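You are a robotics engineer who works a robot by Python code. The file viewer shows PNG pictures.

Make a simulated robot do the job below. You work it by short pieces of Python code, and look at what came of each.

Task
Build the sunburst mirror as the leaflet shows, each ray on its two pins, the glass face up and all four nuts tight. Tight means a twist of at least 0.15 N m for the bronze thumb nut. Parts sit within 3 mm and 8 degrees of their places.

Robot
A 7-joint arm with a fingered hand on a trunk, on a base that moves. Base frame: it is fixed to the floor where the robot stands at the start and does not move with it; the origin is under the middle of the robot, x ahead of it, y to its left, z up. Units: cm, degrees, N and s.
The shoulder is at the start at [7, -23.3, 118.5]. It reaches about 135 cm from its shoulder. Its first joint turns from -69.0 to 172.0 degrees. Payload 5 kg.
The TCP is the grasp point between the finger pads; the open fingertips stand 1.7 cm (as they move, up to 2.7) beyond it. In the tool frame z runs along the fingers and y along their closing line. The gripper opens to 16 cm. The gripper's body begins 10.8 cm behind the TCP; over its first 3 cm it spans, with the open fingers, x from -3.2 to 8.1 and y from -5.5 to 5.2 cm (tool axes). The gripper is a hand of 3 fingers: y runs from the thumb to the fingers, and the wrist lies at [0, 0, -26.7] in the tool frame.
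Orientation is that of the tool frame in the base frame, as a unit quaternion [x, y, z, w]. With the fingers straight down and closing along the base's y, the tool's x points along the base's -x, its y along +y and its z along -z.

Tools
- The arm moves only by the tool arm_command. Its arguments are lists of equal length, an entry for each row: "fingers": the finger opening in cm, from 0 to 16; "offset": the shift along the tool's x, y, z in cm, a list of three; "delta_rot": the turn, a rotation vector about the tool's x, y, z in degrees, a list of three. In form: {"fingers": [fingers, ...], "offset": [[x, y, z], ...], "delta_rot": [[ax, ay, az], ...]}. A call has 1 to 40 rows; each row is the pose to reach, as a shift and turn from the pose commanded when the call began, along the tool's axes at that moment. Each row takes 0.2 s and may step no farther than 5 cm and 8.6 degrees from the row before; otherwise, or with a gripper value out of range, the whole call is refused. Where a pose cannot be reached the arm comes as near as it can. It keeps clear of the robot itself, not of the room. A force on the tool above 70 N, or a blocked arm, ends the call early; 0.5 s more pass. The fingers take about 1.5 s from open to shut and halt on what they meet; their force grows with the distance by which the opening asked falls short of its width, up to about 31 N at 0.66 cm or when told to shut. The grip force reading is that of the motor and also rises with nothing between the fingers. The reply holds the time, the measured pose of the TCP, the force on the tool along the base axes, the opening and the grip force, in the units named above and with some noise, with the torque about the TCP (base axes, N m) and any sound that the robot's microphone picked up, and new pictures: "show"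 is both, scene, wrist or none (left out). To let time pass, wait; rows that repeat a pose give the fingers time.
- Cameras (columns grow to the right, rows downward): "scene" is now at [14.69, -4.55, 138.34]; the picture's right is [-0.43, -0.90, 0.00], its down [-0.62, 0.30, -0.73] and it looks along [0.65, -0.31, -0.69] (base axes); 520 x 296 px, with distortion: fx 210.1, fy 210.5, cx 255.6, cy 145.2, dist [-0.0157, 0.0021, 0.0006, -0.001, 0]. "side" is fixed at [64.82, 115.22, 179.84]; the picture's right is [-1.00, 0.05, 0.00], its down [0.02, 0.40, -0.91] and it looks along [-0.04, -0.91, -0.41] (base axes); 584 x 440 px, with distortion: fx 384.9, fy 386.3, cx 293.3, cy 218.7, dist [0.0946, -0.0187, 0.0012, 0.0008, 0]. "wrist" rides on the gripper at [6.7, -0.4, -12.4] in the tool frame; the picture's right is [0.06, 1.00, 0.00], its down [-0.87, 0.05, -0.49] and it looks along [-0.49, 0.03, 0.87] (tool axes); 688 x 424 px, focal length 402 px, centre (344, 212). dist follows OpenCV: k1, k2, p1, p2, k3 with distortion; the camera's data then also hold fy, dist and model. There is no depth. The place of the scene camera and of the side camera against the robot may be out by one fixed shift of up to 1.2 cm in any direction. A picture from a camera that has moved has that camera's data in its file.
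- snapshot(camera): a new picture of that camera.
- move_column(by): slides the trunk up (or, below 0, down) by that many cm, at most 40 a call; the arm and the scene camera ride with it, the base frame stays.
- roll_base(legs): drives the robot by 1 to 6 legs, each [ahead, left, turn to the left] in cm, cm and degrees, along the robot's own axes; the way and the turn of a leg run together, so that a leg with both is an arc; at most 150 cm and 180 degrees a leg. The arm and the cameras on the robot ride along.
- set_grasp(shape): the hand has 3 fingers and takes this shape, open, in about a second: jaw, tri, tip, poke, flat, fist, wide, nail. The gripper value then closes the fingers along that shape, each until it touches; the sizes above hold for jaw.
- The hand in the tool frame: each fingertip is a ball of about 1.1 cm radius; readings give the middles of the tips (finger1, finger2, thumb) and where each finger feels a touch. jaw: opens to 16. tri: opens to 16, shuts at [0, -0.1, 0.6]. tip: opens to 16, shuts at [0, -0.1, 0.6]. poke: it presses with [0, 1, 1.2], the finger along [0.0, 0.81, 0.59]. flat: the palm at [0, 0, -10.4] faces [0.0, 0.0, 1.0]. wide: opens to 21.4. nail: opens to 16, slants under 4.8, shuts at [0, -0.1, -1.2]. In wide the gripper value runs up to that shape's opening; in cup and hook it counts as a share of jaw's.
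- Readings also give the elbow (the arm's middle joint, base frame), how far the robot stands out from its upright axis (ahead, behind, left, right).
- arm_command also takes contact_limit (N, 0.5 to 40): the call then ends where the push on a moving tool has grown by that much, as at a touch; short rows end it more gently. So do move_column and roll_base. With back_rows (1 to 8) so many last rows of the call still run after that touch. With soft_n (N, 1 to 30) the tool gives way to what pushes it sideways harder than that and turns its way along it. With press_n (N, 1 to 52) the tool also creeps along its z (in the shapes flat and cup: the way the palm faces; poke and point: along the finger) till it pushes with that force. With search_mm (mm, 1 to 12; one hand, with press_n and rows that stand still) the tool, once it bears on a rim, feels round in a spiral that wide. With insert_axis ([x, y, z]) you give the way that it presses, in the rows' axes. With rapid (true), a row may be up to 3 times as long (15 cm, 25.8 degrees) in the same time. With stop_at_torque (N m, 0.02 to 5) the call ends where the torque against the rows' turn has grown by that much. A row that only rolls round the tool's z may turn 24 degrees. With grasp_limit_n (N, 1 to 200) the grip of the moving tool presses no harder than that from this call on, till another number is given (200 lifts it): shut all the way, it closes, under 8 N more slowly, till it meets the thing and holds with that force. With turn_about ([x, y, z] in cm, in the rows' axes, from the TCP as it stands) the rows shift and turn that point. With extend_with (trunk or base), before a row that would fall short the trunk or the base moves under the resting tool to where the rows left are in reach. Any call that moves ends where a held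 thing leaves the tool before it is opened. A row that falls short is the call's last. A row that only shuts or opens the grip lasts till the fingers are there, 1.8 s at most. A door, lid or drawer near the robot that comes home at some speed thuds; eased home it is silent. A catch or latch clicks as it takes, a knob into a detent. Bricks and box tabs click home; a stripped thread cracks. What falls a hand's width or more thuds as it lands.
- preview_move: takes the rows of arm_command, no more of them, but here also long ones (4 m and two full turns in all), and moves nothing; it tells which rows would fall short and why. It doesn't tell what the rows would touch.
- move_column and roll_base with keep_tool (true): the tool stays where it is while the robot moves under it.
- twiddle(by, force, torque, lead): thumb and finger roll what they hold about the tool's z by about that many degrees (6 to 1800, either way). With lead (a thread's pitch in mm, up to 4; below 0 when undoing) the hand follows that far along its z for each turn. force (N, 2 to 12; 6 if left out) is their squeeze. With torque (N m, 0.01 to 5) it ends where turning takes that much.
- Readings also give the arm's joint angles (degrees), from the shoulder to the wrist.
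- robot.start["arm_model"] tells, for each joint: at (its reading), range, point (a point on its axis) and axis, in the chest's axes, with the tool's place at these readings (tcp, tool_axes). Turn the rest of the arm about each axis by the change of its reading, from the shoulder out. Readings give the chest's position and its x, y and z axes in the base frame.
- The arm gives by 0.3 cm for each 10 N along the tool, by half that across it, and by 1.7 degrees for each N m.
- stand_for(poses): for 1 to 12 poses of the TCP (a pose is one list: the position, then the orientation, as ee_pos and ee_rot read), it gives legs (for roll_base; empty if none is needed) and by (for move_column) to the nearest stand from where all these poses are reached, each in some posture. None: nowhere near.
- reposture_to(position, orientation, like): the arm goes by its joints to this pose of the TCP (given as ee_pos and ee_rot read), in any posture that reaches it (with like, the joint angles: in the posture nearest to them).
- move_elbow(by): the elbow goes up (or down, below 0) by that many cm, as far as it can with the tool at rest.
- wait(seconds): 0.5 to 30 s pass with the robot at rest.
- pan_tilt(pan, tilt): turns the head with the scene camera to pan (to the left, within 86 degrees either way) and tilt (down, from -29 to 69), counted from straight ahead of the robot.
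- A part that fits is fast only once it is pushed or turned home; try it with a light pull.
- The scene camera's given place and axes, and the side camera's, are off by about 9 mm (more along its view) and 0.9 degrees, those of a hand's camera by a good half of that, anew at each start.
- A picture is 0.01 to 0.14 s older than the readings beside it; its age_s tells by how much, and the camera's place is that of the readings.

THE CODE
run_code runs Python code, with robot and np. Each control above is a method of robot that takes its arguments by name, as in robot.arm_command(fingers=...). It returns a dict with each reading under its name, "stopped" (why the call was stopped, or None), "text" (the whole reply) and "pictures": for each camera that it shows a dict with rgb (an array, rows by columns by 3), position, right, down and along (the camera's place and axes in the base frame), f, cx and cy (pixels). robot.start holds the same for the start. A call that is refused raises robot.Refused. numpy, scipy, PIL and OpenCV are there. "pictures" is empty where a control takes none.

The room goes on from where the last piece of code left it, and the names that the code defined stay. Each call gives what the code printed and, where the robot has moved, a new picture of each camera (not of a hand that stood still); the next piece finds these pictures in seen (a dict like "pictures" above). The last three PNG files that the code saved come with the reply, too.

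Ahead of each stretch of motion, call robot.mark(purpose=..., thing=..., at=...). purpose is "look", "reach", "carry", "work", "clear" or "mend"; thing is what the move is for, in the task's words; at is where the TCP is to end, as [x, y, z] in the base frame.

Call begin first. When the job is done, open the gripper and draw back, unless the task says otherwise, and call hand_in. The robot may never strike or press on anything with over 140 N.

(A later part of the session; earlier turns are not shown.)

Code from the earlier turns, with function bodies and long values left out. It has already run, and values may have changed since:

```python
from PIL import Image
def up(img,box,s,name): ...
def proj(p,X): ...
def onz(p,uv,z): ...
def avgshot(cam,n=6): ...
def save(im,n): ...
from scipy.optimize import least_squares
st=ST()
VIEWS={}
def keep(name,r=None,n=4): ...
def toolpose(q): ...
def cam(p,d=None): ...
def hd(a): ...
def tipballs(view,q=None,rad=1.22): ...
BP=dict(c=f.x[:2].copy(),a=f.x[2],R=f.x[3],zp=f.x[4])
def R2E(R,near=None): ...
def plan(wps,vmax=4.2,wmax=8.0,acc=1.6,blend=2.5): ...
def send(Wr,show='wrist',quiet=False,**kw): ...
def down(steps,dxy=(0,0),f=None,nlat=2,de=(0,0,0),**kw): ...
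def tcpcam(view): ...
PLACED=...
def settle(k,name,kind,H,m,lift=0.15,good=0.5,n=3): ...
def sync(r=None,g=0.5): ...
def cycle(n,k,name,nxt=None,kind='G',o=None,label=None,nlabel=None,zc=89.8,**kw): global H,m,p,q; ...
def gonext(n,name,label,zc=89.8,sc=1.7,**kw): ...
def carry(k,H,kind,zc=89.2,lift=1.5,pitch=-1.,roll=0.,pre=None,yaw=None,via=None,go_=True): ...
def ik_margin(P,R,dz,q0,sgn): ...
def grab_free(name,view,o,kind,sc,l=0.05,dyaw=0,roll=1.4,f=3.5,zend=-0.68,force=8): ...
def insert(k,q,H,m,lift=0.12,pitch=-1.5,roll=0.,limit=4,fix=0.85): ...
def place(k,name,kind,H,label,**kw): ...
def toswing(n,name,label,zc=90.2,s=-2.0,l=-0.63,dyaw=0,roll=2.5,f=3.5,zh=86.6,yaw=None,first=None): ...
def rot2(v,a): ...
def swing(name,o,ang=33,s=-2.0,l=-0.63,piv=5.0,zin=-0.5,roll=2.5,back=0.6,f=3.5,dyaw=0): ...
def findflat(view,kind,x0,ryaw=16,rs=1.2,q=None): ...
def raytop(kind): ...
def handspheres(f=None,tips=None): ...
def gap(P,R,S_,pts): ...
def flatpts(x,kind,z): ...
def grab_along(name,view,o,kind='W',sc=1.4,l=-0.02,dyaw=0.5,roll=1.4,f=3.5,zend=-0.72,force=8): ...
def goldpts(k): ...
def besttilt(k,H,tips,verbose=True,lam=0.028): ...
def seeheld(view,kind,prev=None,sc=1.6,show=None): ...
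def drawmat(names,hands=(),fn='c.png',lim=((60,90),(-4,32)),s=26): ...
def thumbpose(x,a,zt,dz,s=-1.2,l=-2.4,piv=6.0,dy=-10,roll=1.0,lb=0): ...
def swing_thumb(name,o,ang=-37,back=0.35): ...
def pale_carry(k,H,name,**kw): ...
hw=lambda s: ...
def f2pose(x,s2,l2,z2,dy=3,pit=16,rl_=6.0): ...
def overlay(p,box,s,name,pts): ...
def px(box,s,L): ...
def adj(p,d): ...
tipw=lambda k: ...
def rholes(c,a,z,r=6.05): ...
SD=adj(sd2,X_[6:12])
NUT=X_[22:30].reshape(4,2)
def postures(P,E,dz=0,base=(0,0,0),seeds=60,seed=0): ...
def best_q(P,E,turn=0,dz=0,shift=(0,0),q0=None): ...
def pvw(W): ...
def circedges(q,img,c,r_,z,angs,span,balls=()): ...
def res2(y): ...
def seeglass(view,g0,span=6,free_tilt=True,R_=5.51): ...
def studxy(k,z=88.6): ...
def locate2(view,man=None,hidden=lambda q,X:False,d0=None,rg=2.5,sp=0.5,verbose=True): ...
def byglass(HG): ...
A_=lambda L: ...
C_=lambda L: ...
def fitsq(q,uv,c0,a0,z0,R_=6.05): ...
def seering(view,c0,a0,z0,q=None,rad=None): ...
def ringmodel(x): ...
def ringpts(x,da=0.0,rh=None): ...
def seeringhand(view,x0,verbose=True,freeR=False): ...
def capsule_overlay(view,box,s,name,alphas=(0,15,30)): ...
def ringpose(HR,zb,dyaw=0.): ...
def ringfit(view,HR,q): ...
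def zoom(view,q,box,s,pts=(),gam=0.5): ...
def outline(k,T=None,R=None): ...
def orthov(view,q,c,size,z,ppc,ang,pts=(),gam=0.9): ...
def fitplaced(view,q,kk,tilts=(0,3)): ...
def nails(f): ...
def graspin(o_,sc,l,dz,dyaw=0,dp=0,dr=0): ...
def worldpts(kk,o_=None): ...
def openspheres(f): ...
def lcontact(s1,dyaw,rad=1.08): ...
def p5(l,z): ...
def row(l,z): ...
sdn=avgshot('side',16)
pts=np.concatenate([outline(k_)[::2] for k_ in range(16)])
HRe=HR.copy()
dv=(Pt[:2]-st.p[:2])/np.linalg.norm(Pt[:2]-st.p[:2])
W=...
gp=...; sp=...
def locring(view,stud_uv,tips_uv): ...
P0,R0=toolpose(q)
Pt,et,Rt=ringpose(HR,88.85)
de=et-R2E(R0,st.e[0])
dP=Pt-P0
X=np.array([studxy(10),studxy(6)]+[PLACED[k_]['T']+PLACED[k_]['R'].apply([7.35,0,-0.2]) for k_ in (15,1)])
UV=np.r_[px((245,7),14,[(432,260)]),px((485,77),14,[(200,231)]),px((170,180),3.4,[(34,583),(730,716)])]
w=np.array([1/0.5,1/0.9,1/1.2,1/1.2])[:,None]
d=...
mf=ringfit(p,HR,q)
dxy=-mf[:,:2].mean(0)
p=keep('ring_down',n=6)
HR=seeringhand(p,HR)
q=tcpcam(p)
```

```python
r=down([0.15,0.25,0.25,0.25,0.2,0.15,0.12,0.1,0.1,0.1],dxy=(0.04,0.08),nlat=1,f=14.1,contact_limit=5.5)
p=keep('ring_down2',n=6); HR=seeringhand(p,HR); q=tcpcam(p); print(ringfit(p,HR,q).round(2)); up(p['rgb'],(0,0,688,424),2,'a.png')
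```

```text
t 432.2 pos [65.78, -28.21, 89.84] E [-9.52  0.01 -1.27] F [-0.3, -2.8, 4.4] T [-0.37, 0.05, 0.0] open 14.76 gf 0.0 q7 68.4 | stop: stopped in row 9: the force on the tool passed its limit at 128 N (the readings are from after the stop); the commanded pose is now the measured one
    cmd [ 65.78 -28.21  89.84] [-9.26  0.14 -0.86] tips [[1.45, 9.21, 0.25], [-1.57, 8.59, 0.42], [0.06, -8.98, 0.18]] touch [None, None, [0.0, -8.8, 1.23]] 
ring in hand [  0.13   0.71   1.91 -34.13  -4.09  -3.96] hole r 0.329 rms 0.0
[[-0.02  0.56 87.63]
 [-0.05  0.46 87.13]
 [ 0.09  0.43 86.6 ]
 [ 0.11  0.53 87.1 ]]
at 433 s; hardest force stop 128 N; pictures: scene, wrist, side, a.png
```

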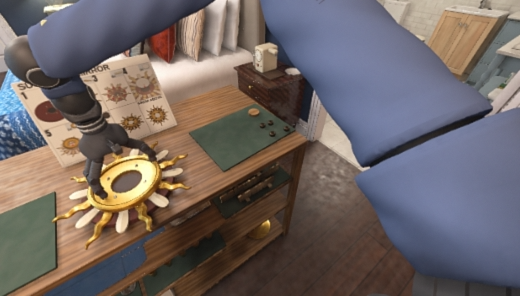

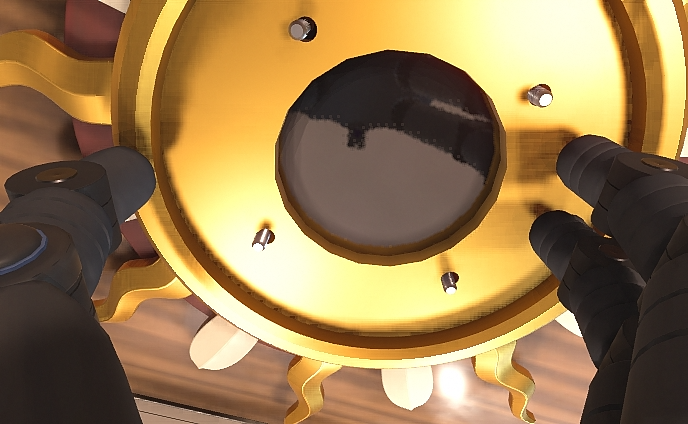

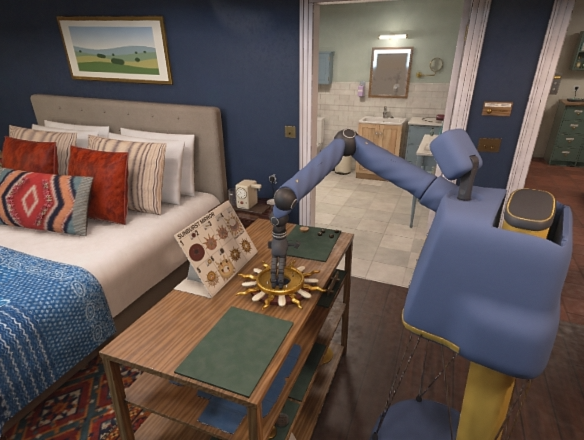

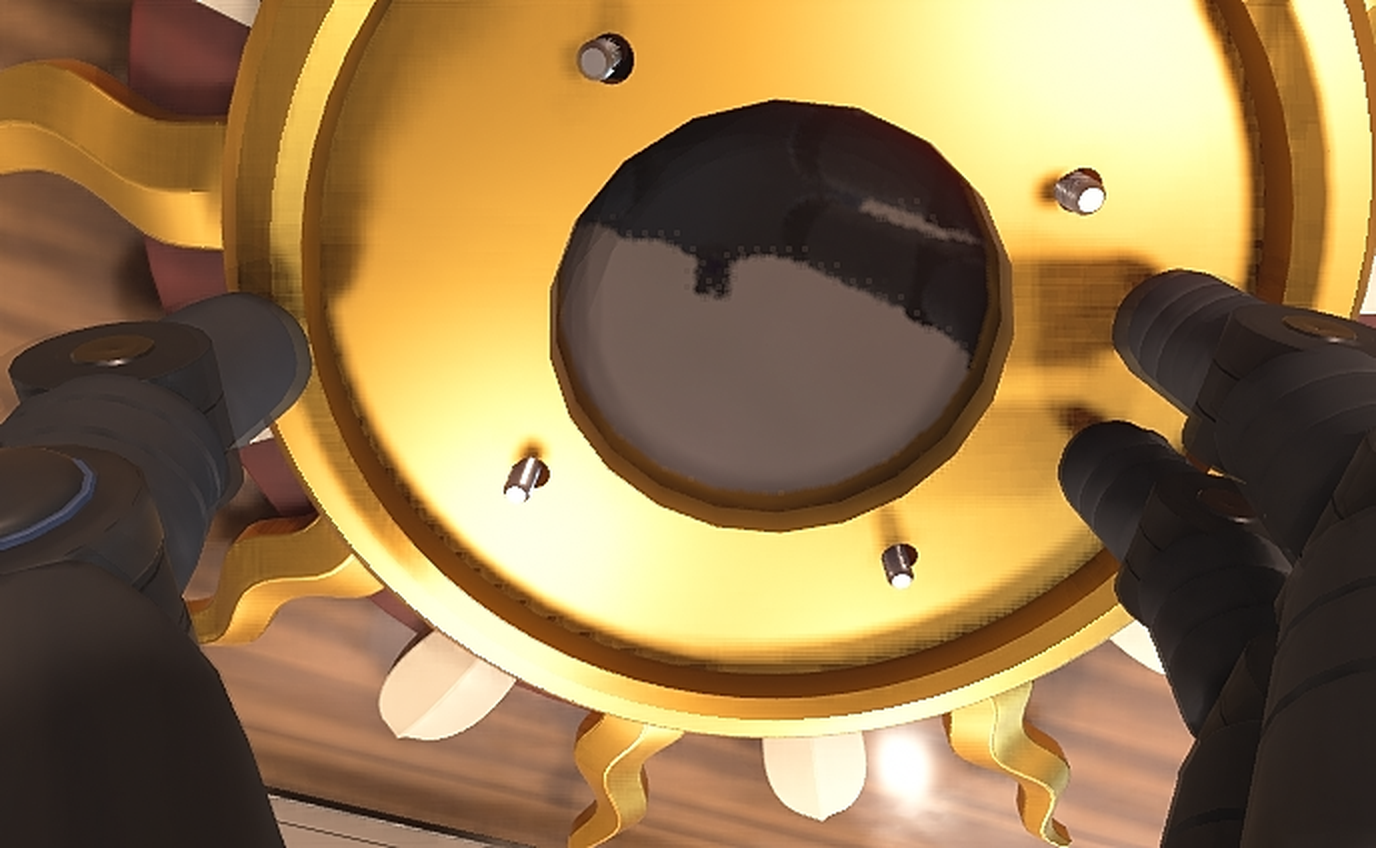

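```python
print(r['text'])
sdm=avgshot('side',16); scm=avgshot('scene',12)
save(np.hstack([orthov(sdn,SD,BP['c'],(44,44),86.8,15,-21.16,pts),orthov(sdm,SD,BP['c'],(44,44),86.8,15,-21.16,pts)]),'a.png'); save(zoom(scm,scm,(45,130,205,255),7,gam=0.9),'b.png')
p2=keep('ring_down3',n=8)
su=px((0,0),2,[(594,61),(1091,199),(901,580),(517,494)]); q=tcpcam(p2); print(onz(q,su,88.6).round(2)); xs,e_=fitsq(q,su,BP['c']+[0,1],24,88.6); print(xs.round(2),e_.round(1))
save(np.vstack([np.hstack([zoom(p2,q,(283,10,323,50),12,gam=0.8),zoom(p2,q,(520,76,560,116),12,gam=0.8)]),np.hstack([zoom(p2,q,(243,220,283,260),12,gam=0.8),zoom(p2,q,(430,262,470,302),12,gam=0.8)])]),'c.png')
```

```text
t: 432.2
ee_pos: [65.78, -28.21, 89.84]
ee_rot: [0.083, 0.997, -0.011, -0.001]
ft_force: [-0.3, -2.8, 4.4]
wrist_torque: [-0.37, 0.05, 0.0]
opening: 14.76
grasp_force: 0.0
shape: nail
fingertips: [[1.45, 9.21, 0.25], [-1.57, 8.59, 0.42], [0.06, -8.98, 0.18]]
touch: [-, -, [0.0, -8.8, 1.23]]
joint angles: [114.0, 4.4, -112.9, 98.9, -67.0, 19.8, 68.4]
elbow: [35.02, -53.67, 140.63]
joints allow a turn about the tool's z of: [110.0, -260.0]
trunk travel left (down, up): [-58.3, 35.7]
robot x, y, heading: [0.44, -0.04, -34.7]
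stands out: [75.8, 28.0, 28.0, 32.5]
chest position: [0.43, -0.55, 119.3]
chest axes: [[0.821, -0.5709, -0.0049], [0.571, 0.821, 0.0015], [0.0032, -0.004, 1.0]]
head pan, tilt: [-25.6, 43.2]
stops so far: 1, the hardest at 128 N
stopped in row 9: the force on the tool passed its limit at 128 N (the readings are from after the stop); the commanded pose is now the measured one
[[ 60.35 -29.53  88.6 ]
 [ 63.29 -21.61  88.6 ]
 [ 71.22 -24.57  88.6 ]
 [ 68.25 -32.45  88.6 ]]
[ 65.86 -27.04  24.55  88.41] [ 0.2  0.  -0.1  0.1  0.3 -0.3 -0.4  0.2]
at 433 s; pictures: a.png, b.png, c.png
```

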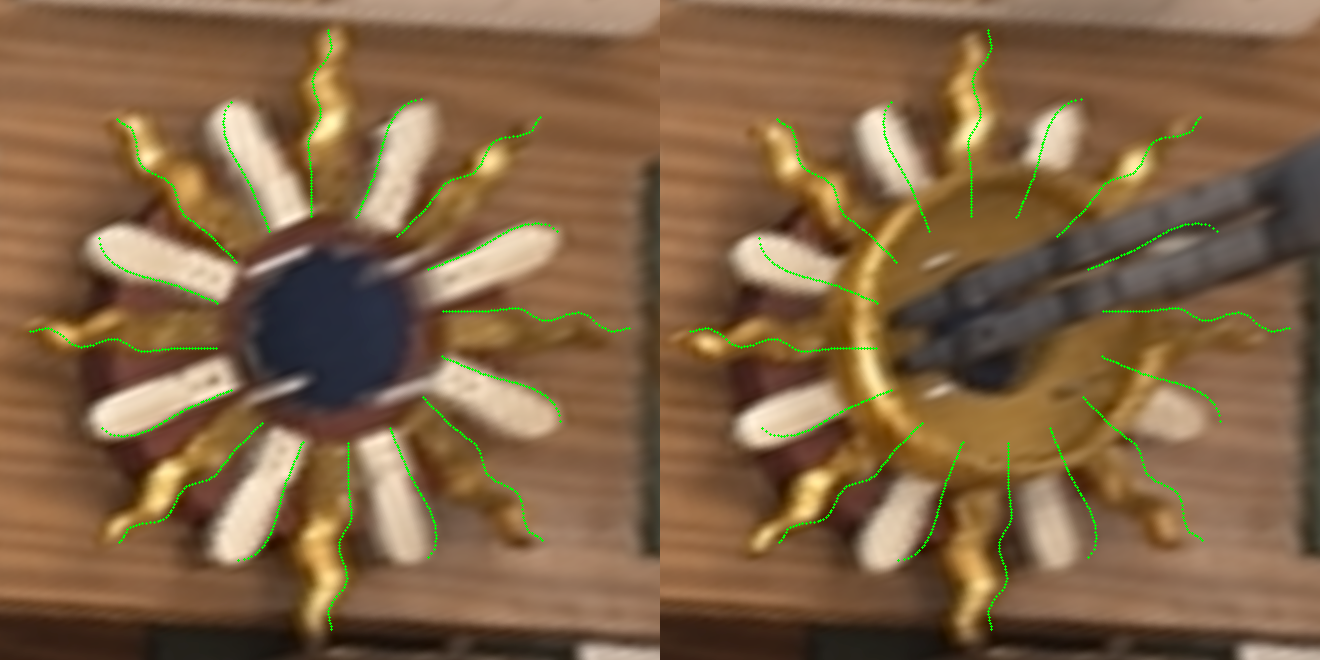

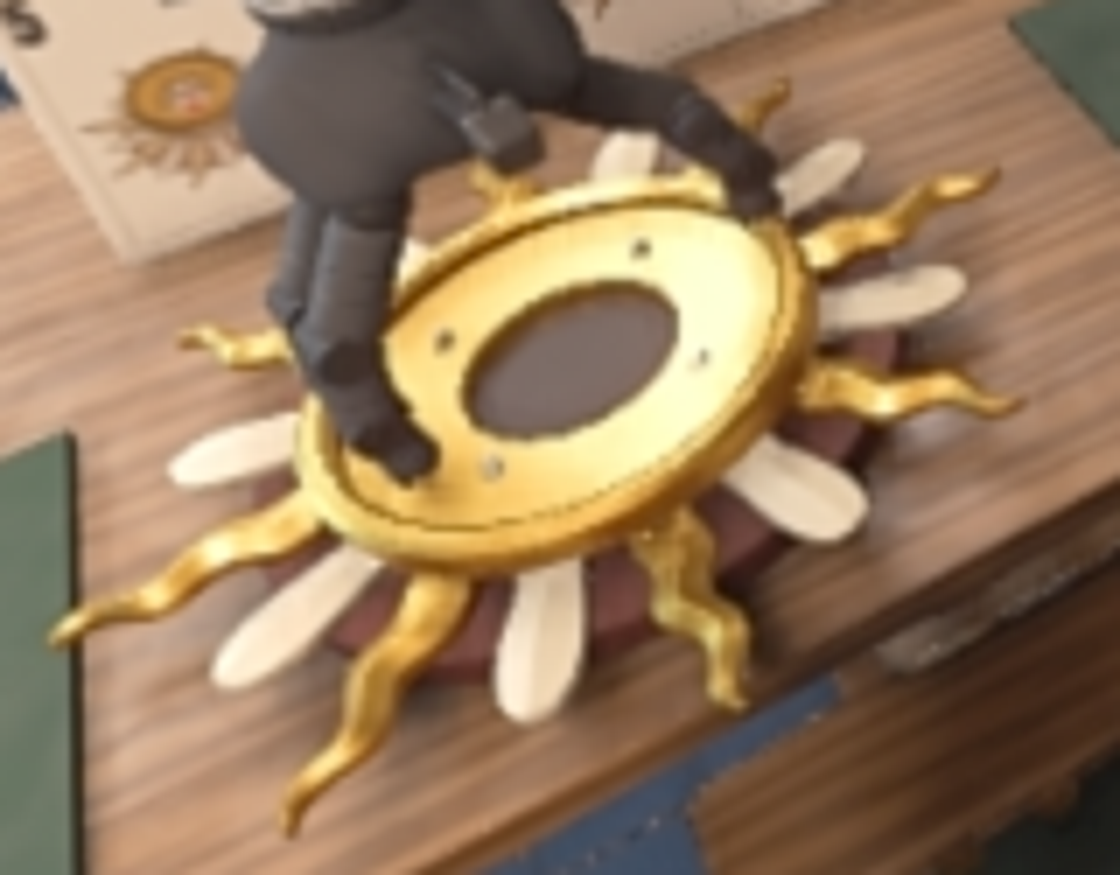

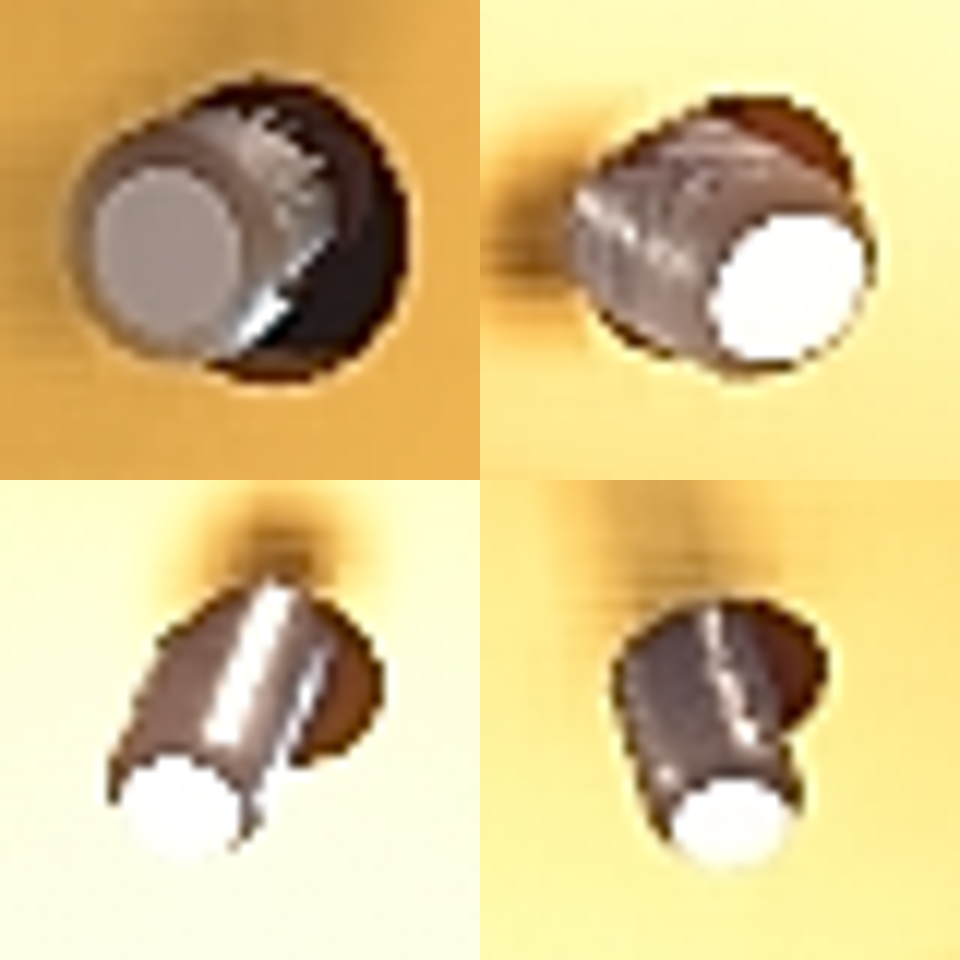

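```python
import inspect
BP['c']=np.array([65.86,-27.04]); BP['a']=-20.45
print(st.p,st.e,st.f)
x,y,z=st.p; e=st.e.copy()
wps=[[x,y,z+3.5,*e,14.1],[x-3,y-0.5,z+8,-9,0,0,10],[55.5,-29,103,0,0,0,3.6]]
W=plan(wps,acc=0.6,blend=1.5)
print(W.round(1))
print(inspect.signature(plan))
pvw(W)
```

```text
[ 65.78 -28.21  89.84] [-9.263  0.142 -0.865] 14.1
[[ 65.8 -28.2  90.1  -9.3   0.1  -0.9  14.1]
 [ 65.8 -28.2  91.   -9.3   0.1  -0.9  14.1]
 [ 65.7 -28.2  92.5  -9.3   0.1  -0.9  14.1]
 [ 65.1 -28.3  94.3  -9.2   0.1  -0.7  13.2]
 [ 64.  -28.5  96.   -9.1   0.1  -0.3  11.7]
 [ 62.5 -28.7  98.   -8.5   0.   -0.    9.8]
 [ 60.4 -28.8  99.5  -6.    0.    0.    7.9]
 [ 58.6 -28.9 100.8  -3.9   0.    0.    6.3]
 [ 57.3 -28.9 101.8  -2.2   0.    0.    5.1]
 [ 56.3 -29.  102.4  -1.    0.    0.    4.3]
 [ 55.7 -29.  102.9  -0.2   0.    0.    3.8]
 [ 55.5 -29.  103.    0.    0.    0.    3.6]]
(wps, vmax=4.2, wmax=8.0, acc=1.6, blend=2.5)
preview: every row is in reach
at 433 s; pictures: scene, wrist, side
```

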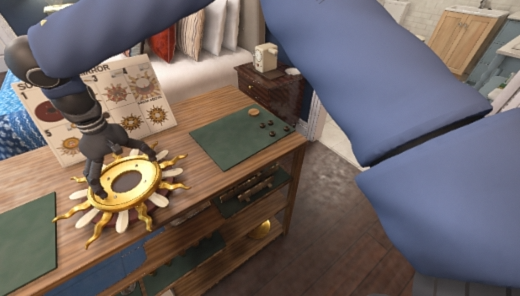

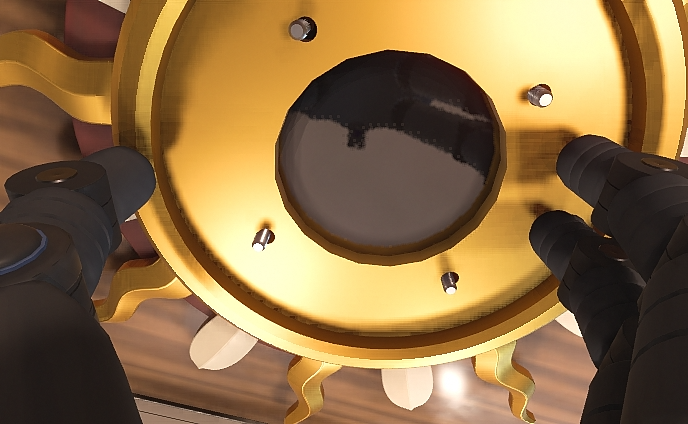

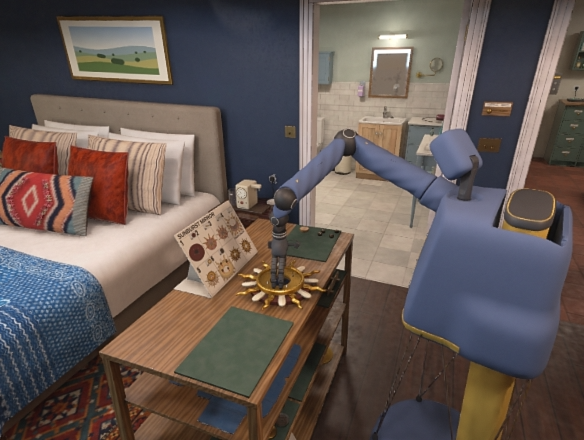

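```python
robot.mark(purpose='clear',thing='ring',at=[55.5,-29,103])
r=send(W)
v=keep('after_ring')
save(zoom(v,tcpcam(v),(0,0,688,424),2,gam=0.8),'a.png')
```

```text
t 435.6 pos [55.26, -28.76, 102.97] E [-0.12 -0.46  0.23] F [-0.1, 0.6, 0.3] T [0.05, 0.0, -0.03] open 4.33 gf 0.0 q7 64.7 | stop: None
    cmd [ 55.5 -29.  103. ] [0. 0. 0.] tips [[1.49, 2.81, -1.2], [-1.58, 2.93, -1.14], [-0.02, -3.48, -0.92]] touch None
at 436 s; pictures: scene, wrist, side, a.png
```

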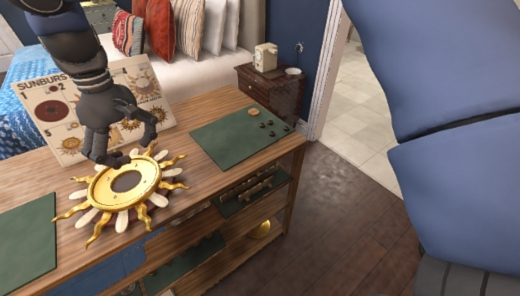

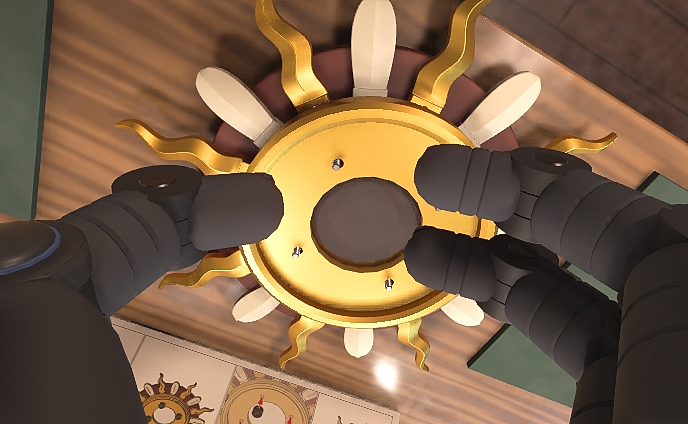

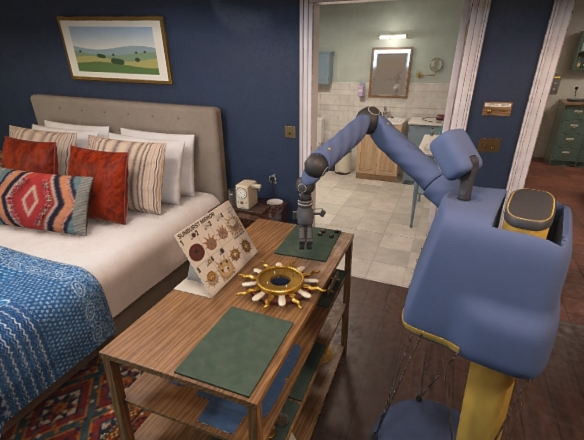

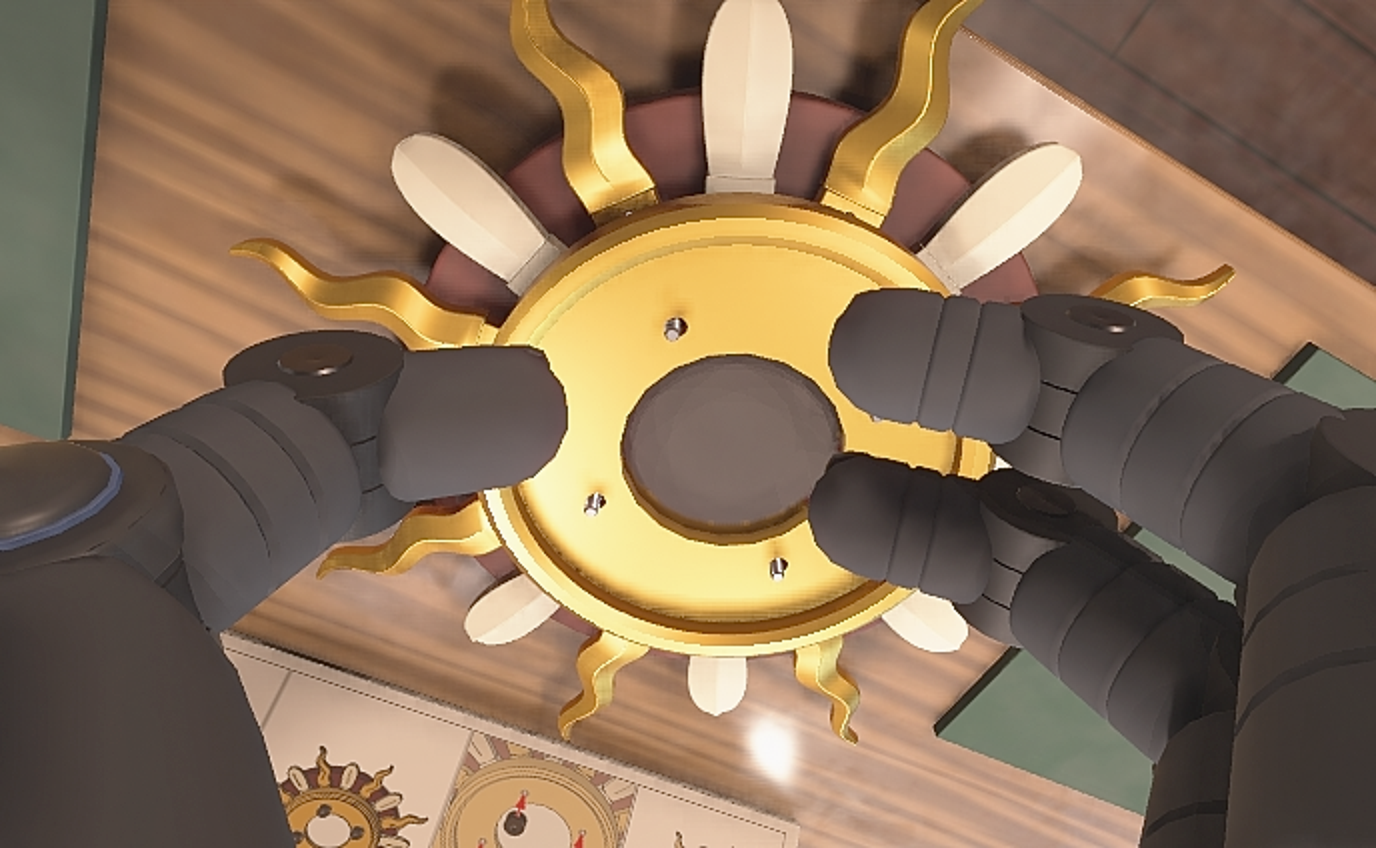

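```python
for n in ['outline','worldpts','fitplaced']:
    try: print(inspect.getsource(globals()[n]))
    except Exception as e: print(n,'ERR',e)
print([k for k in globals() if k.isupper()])
print(list(VIEWS)[-30:])
v=VIEWS['after_ring']; q=tcpcam(v)
save(zoom(v,q,(280,140,420,305),6,pts=[studxy(k,88.5) for k in (2,6,10,14)],gam=1),'a.png')
```

```text
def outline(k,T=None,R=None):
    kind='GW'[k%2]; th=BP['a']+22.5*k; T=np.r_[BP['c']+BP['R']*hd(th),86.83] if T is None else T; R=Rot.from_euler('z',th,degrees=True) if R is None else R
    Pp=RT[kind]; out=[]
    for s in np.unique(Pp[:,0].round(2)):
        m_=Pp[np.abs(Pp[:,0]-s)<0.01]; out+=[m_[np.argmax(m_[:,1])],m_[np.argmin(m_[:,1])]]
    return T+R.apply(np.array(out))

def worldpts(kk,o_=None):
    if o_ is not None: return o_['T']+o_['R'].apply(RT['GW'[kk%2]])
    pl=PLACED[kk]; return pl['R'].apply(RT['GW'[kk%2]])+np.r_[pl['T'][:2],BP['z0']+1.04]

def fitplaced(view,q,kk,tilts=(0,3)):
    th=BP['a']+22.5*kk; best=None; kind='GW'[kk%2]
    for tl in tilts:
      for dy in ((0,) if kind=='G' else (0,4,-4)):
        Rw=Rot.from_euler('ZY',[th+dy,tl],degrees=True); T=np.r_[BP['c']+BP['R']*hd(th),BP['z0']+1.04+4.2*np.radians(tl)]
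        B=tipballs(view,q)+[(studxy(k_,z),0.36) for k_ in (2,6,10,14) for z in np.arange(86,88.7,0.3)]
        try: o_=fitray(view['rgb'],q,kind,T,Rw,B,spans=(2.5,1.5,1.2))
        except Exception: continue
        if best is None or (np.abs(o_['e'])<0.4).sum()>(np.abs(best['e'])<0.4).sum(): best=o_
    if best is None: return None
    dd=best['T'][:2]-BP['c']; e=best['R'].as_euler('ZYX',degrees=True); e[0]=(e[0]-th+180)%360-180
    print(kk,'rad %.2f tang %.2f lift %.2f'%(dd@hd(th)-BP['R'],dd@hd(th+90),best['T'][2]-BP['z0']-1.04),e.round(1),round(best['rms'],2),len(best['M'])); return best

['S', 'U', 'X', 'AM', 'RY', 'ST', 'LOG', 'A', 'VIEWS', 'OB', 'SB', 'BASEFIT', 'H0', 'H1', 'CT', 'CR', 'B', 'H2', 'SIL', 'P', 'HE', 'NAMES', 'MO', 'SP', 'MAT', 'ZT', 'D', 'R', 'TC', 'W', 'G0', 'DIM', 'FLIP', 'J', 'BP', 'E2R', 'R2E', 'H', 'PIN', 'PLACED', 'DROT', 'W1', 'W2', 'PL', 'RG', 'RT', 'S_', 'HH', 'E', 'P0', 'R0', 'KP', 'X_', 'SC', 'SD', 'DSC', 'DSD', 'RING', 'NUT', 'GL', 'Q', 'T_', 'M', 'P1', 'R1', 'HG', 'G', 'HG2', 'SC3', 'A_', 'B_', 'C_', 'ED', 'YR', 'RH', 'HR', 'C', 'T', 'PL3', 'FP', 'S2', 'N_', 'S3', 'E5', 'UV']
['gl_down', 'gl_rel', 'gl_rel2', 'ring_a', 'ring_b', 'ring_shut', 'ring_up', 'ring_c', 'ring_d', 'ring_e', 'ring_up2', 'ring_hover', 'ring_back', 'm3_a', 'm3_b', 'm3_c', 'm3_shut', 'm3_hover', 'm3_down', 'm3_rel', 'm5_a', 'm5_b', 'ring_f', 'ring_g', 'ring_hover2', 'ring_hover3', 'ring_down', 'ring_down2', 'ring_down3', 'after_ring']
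at 436 s; pictures: a.png
```

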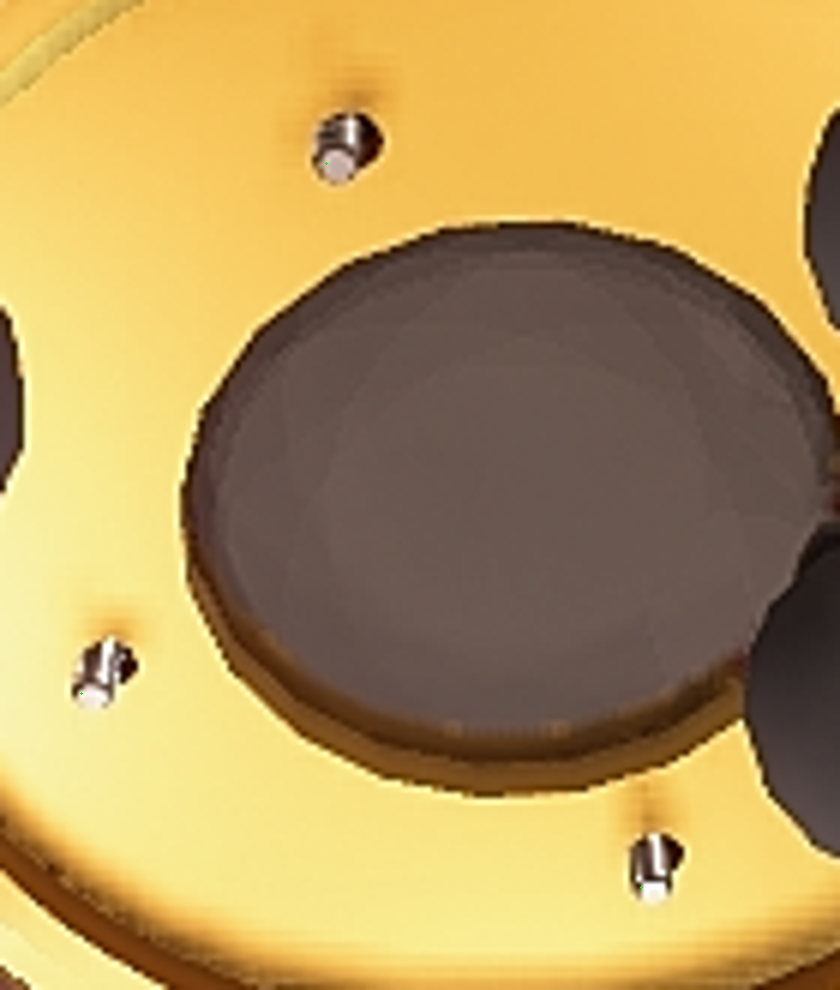

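```python
v=VIEWS['after_ring']; q=tcpcam(v)
uv=px((280,140),6,[(337,165),(93,694),(653,890)])
x,e=fitsq(q,uv,BP['c'],24.55,88.5); print(x.round(2),e.round(2))
v3=VIEWS['ring_down3']; q3=tcpcam(v3)
ims=[]
for k in (2,6,10,14):
    u=proj(q3,studxy(k,88.2))[0].astype(int); box=(u[0]-24,max(0,u[1]-24),u[0]+24,max(0,u[1]-24)+48); print(k,box)
    ims.append(zoom(v3,q3,box,8,gam=0.8))
save(np.vstack([np.hstack(ims[:2]),np.hstack(ims[2:])]),'a.png')
pts=np.vstack([outline(k) for k in range(16)])
pts=pts[np.linalg.norm(pts[:,:2]-BP['c'],axis=1)>10.8]
save(zoom(v,q,(100,0,640,400),2.6,pts=pts,gam=0.8),'b.png')
```

```text
[ 65.84 -26.89  24.66  88.54] [ 0.11 -0.04 -0.09  0.21 -0.04 -0.17]
2 (np.int64(425), np.int64(262), np.int64(473), np.int64(310))
6 (np.int64(518), np.int64(73), np.int64(566), np.int64(121))
10 (np.int64(273), np.int64(5), np.int64(321), np.int64(53))
14 (np.int64(234), np.int64(219), np.int64(282), np.int64(267))
at 436 s; pictures: a.png, b.png
```

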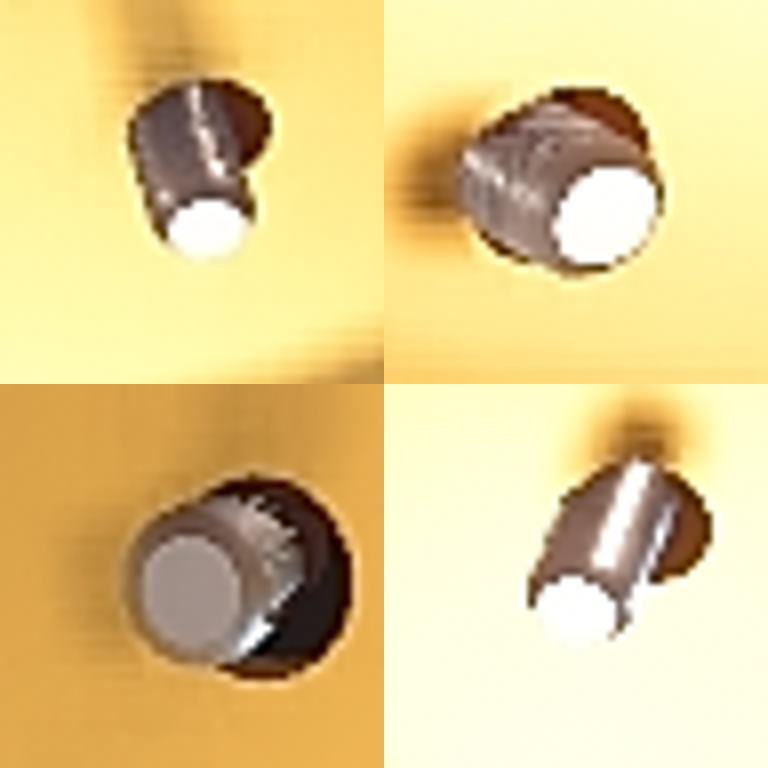

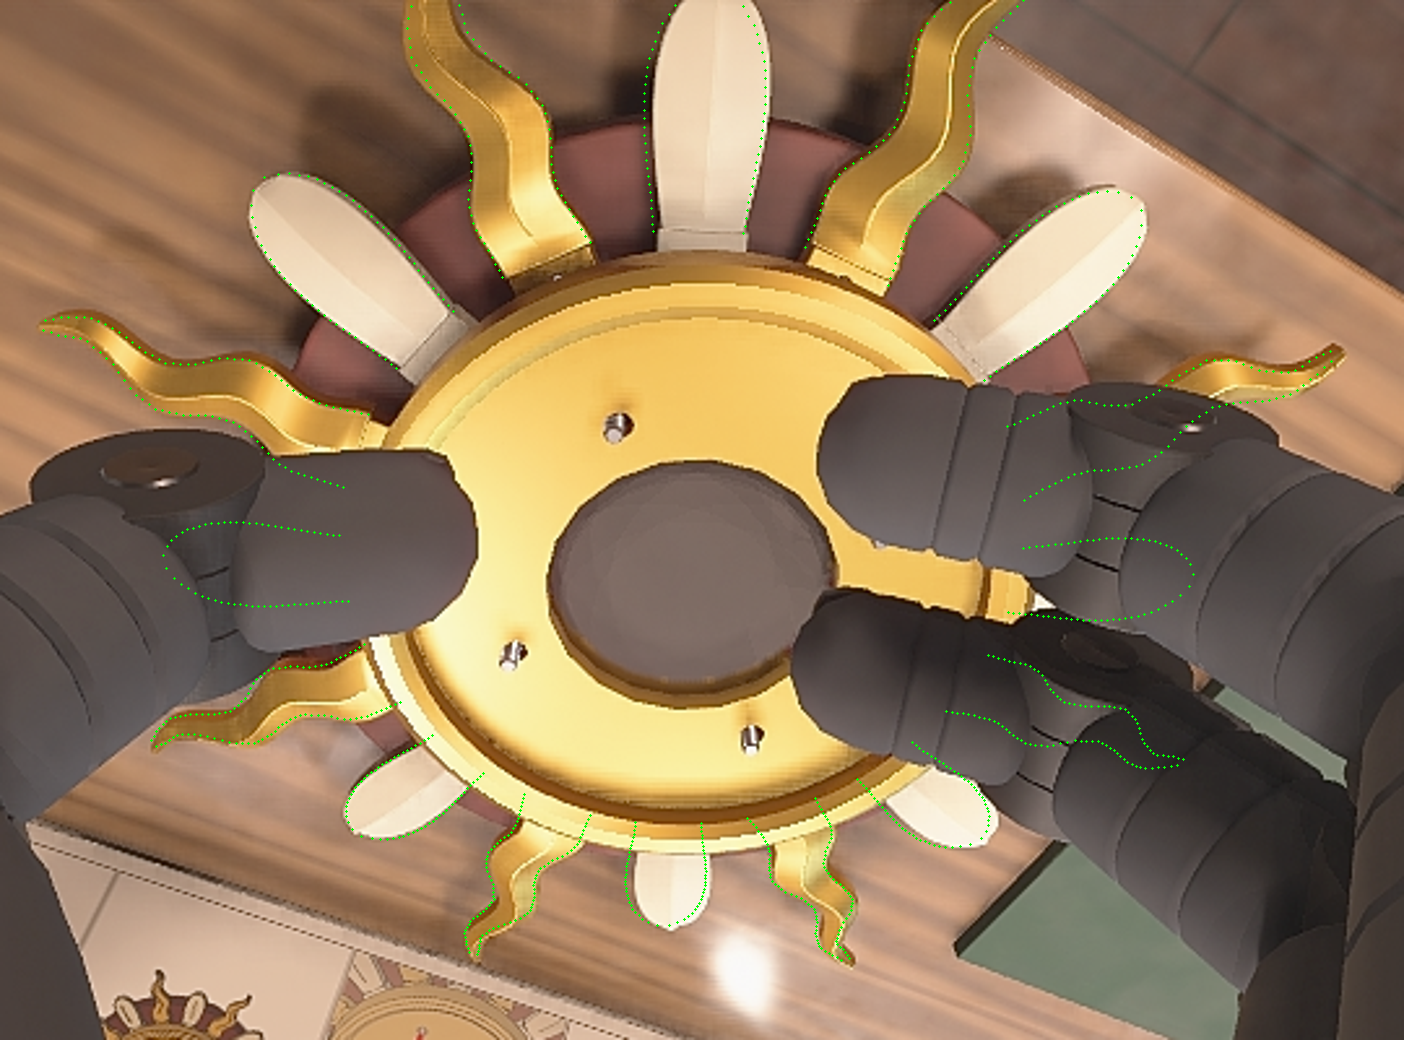

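```python
v=VIEWS['after_ring']; q=tcpcam(v); c=np.array([65.84,-26.89]); B=tipballs(v,q,1.35)
angs=np.arange(0,360,4)
def fitcirc(q,img,c,r_,z,angs,span,B,fixr=True):
    x=np.array([*c,z,r_])
    for it in range(3):
        M=circedges(q,img,x[:2],x[3],x[2],angs,span if it==0 else 1.5,B)
        def rs(y):
            rr=r_ if fixr else y[3]
            return [(proj(q,[*(y[:2]+rr*hd(m[0])),y[2]])[0]-m[1])@m[2] for m in M]
        f=least_squares(rs,x,loss='cauchy',f_scale=0.5); x=f.x
    return x,np.median(np.abs(f.fun)),len(M)
print(fitcirc(q,v['rgb'],c+[0,0.12],4.55,87.7,angs,2.5,B))
print(fitcirc(q,v['rgb'],c+[0,0.12],8.96,88.88,angs,2.5,B))
pts=np.array([[*(c+[0,0.12]+r_*hd(a)),z] for a in np.arange(0,360,3) for r_,z in ((4.55,87.7),(8.96,88.88),(8.96,87.7),(10.4,86.9))])
save(zoom(v,q,(230,85,510,340),4.5,pts=pts,gam=1.2),'a.png')
print([k for k in VIEWS if 'leaf' in k or k.startswith('l')]); print(list(VIEWS)[:20])
```

```text
(array([ 65.864, -26.733,  87.756,   4.55 ]), np.float64(0.16543363409694611), 70)
(array([ 65.82 , -26.734,  88.622,   8.96 ]), np.float64(0.07736488846188969), 51)
['leaflet']
['start', 'leaflet', 'base0', 'g0_a', 'g0_b', 'g0_c', 'g0_d', 'g0_e', 'g0_f', 'g0_g', 'g0_h', 'g0_i', 'g0_j', 'g0_k', 'g0_l', 'g0_m', 'g0_n', 'g0_o', 'g0_p', 'g1_a']
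at 436 s; pictures: a.png
```

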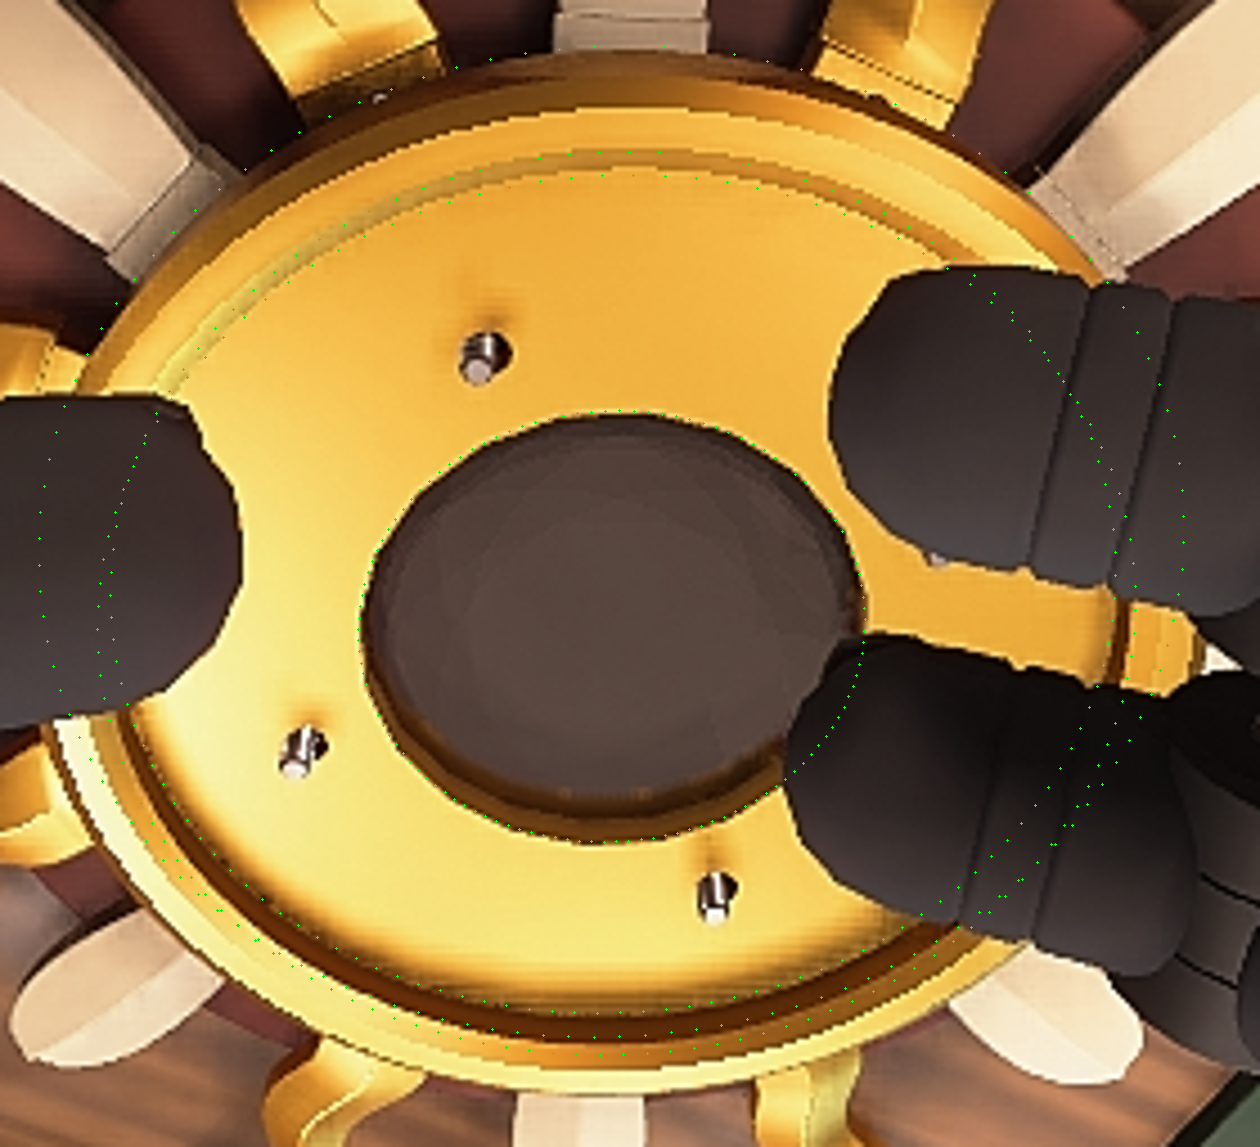

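```python
L=VIEWS['leaflet']; print(L['rgb'].shape); save(np.array(Image.fromarray(L['rgb']).resize((1376,848),Image.LANCZOS)),'a.png')
v=VIEWS['mat_a']; q=tcpcam(v); print(v['ee_pos'],v['r']['opening'])
U_=proj(q,[[*n,85.5] for n in NUT]); print(U_)
x0,y0=np.maximum(U_.min(0)-35,0).astype(int); x1,y1=np.minimum(U_.max(0)+35,[688,424]).astype(int)
save(zoom(v,q,(x0,y0,x1,y1),5,gam=0.55),'b.png')
```

```text
(424, 688, 3)
[ 40.03 -71.86  93.85] 6.51
[[391.601 186.67 ]
 [332.399 222.341]
 [311.927  96.029]
 [210.709 166.32 ]]
at 436 s; pictures: a.png, b.png
```

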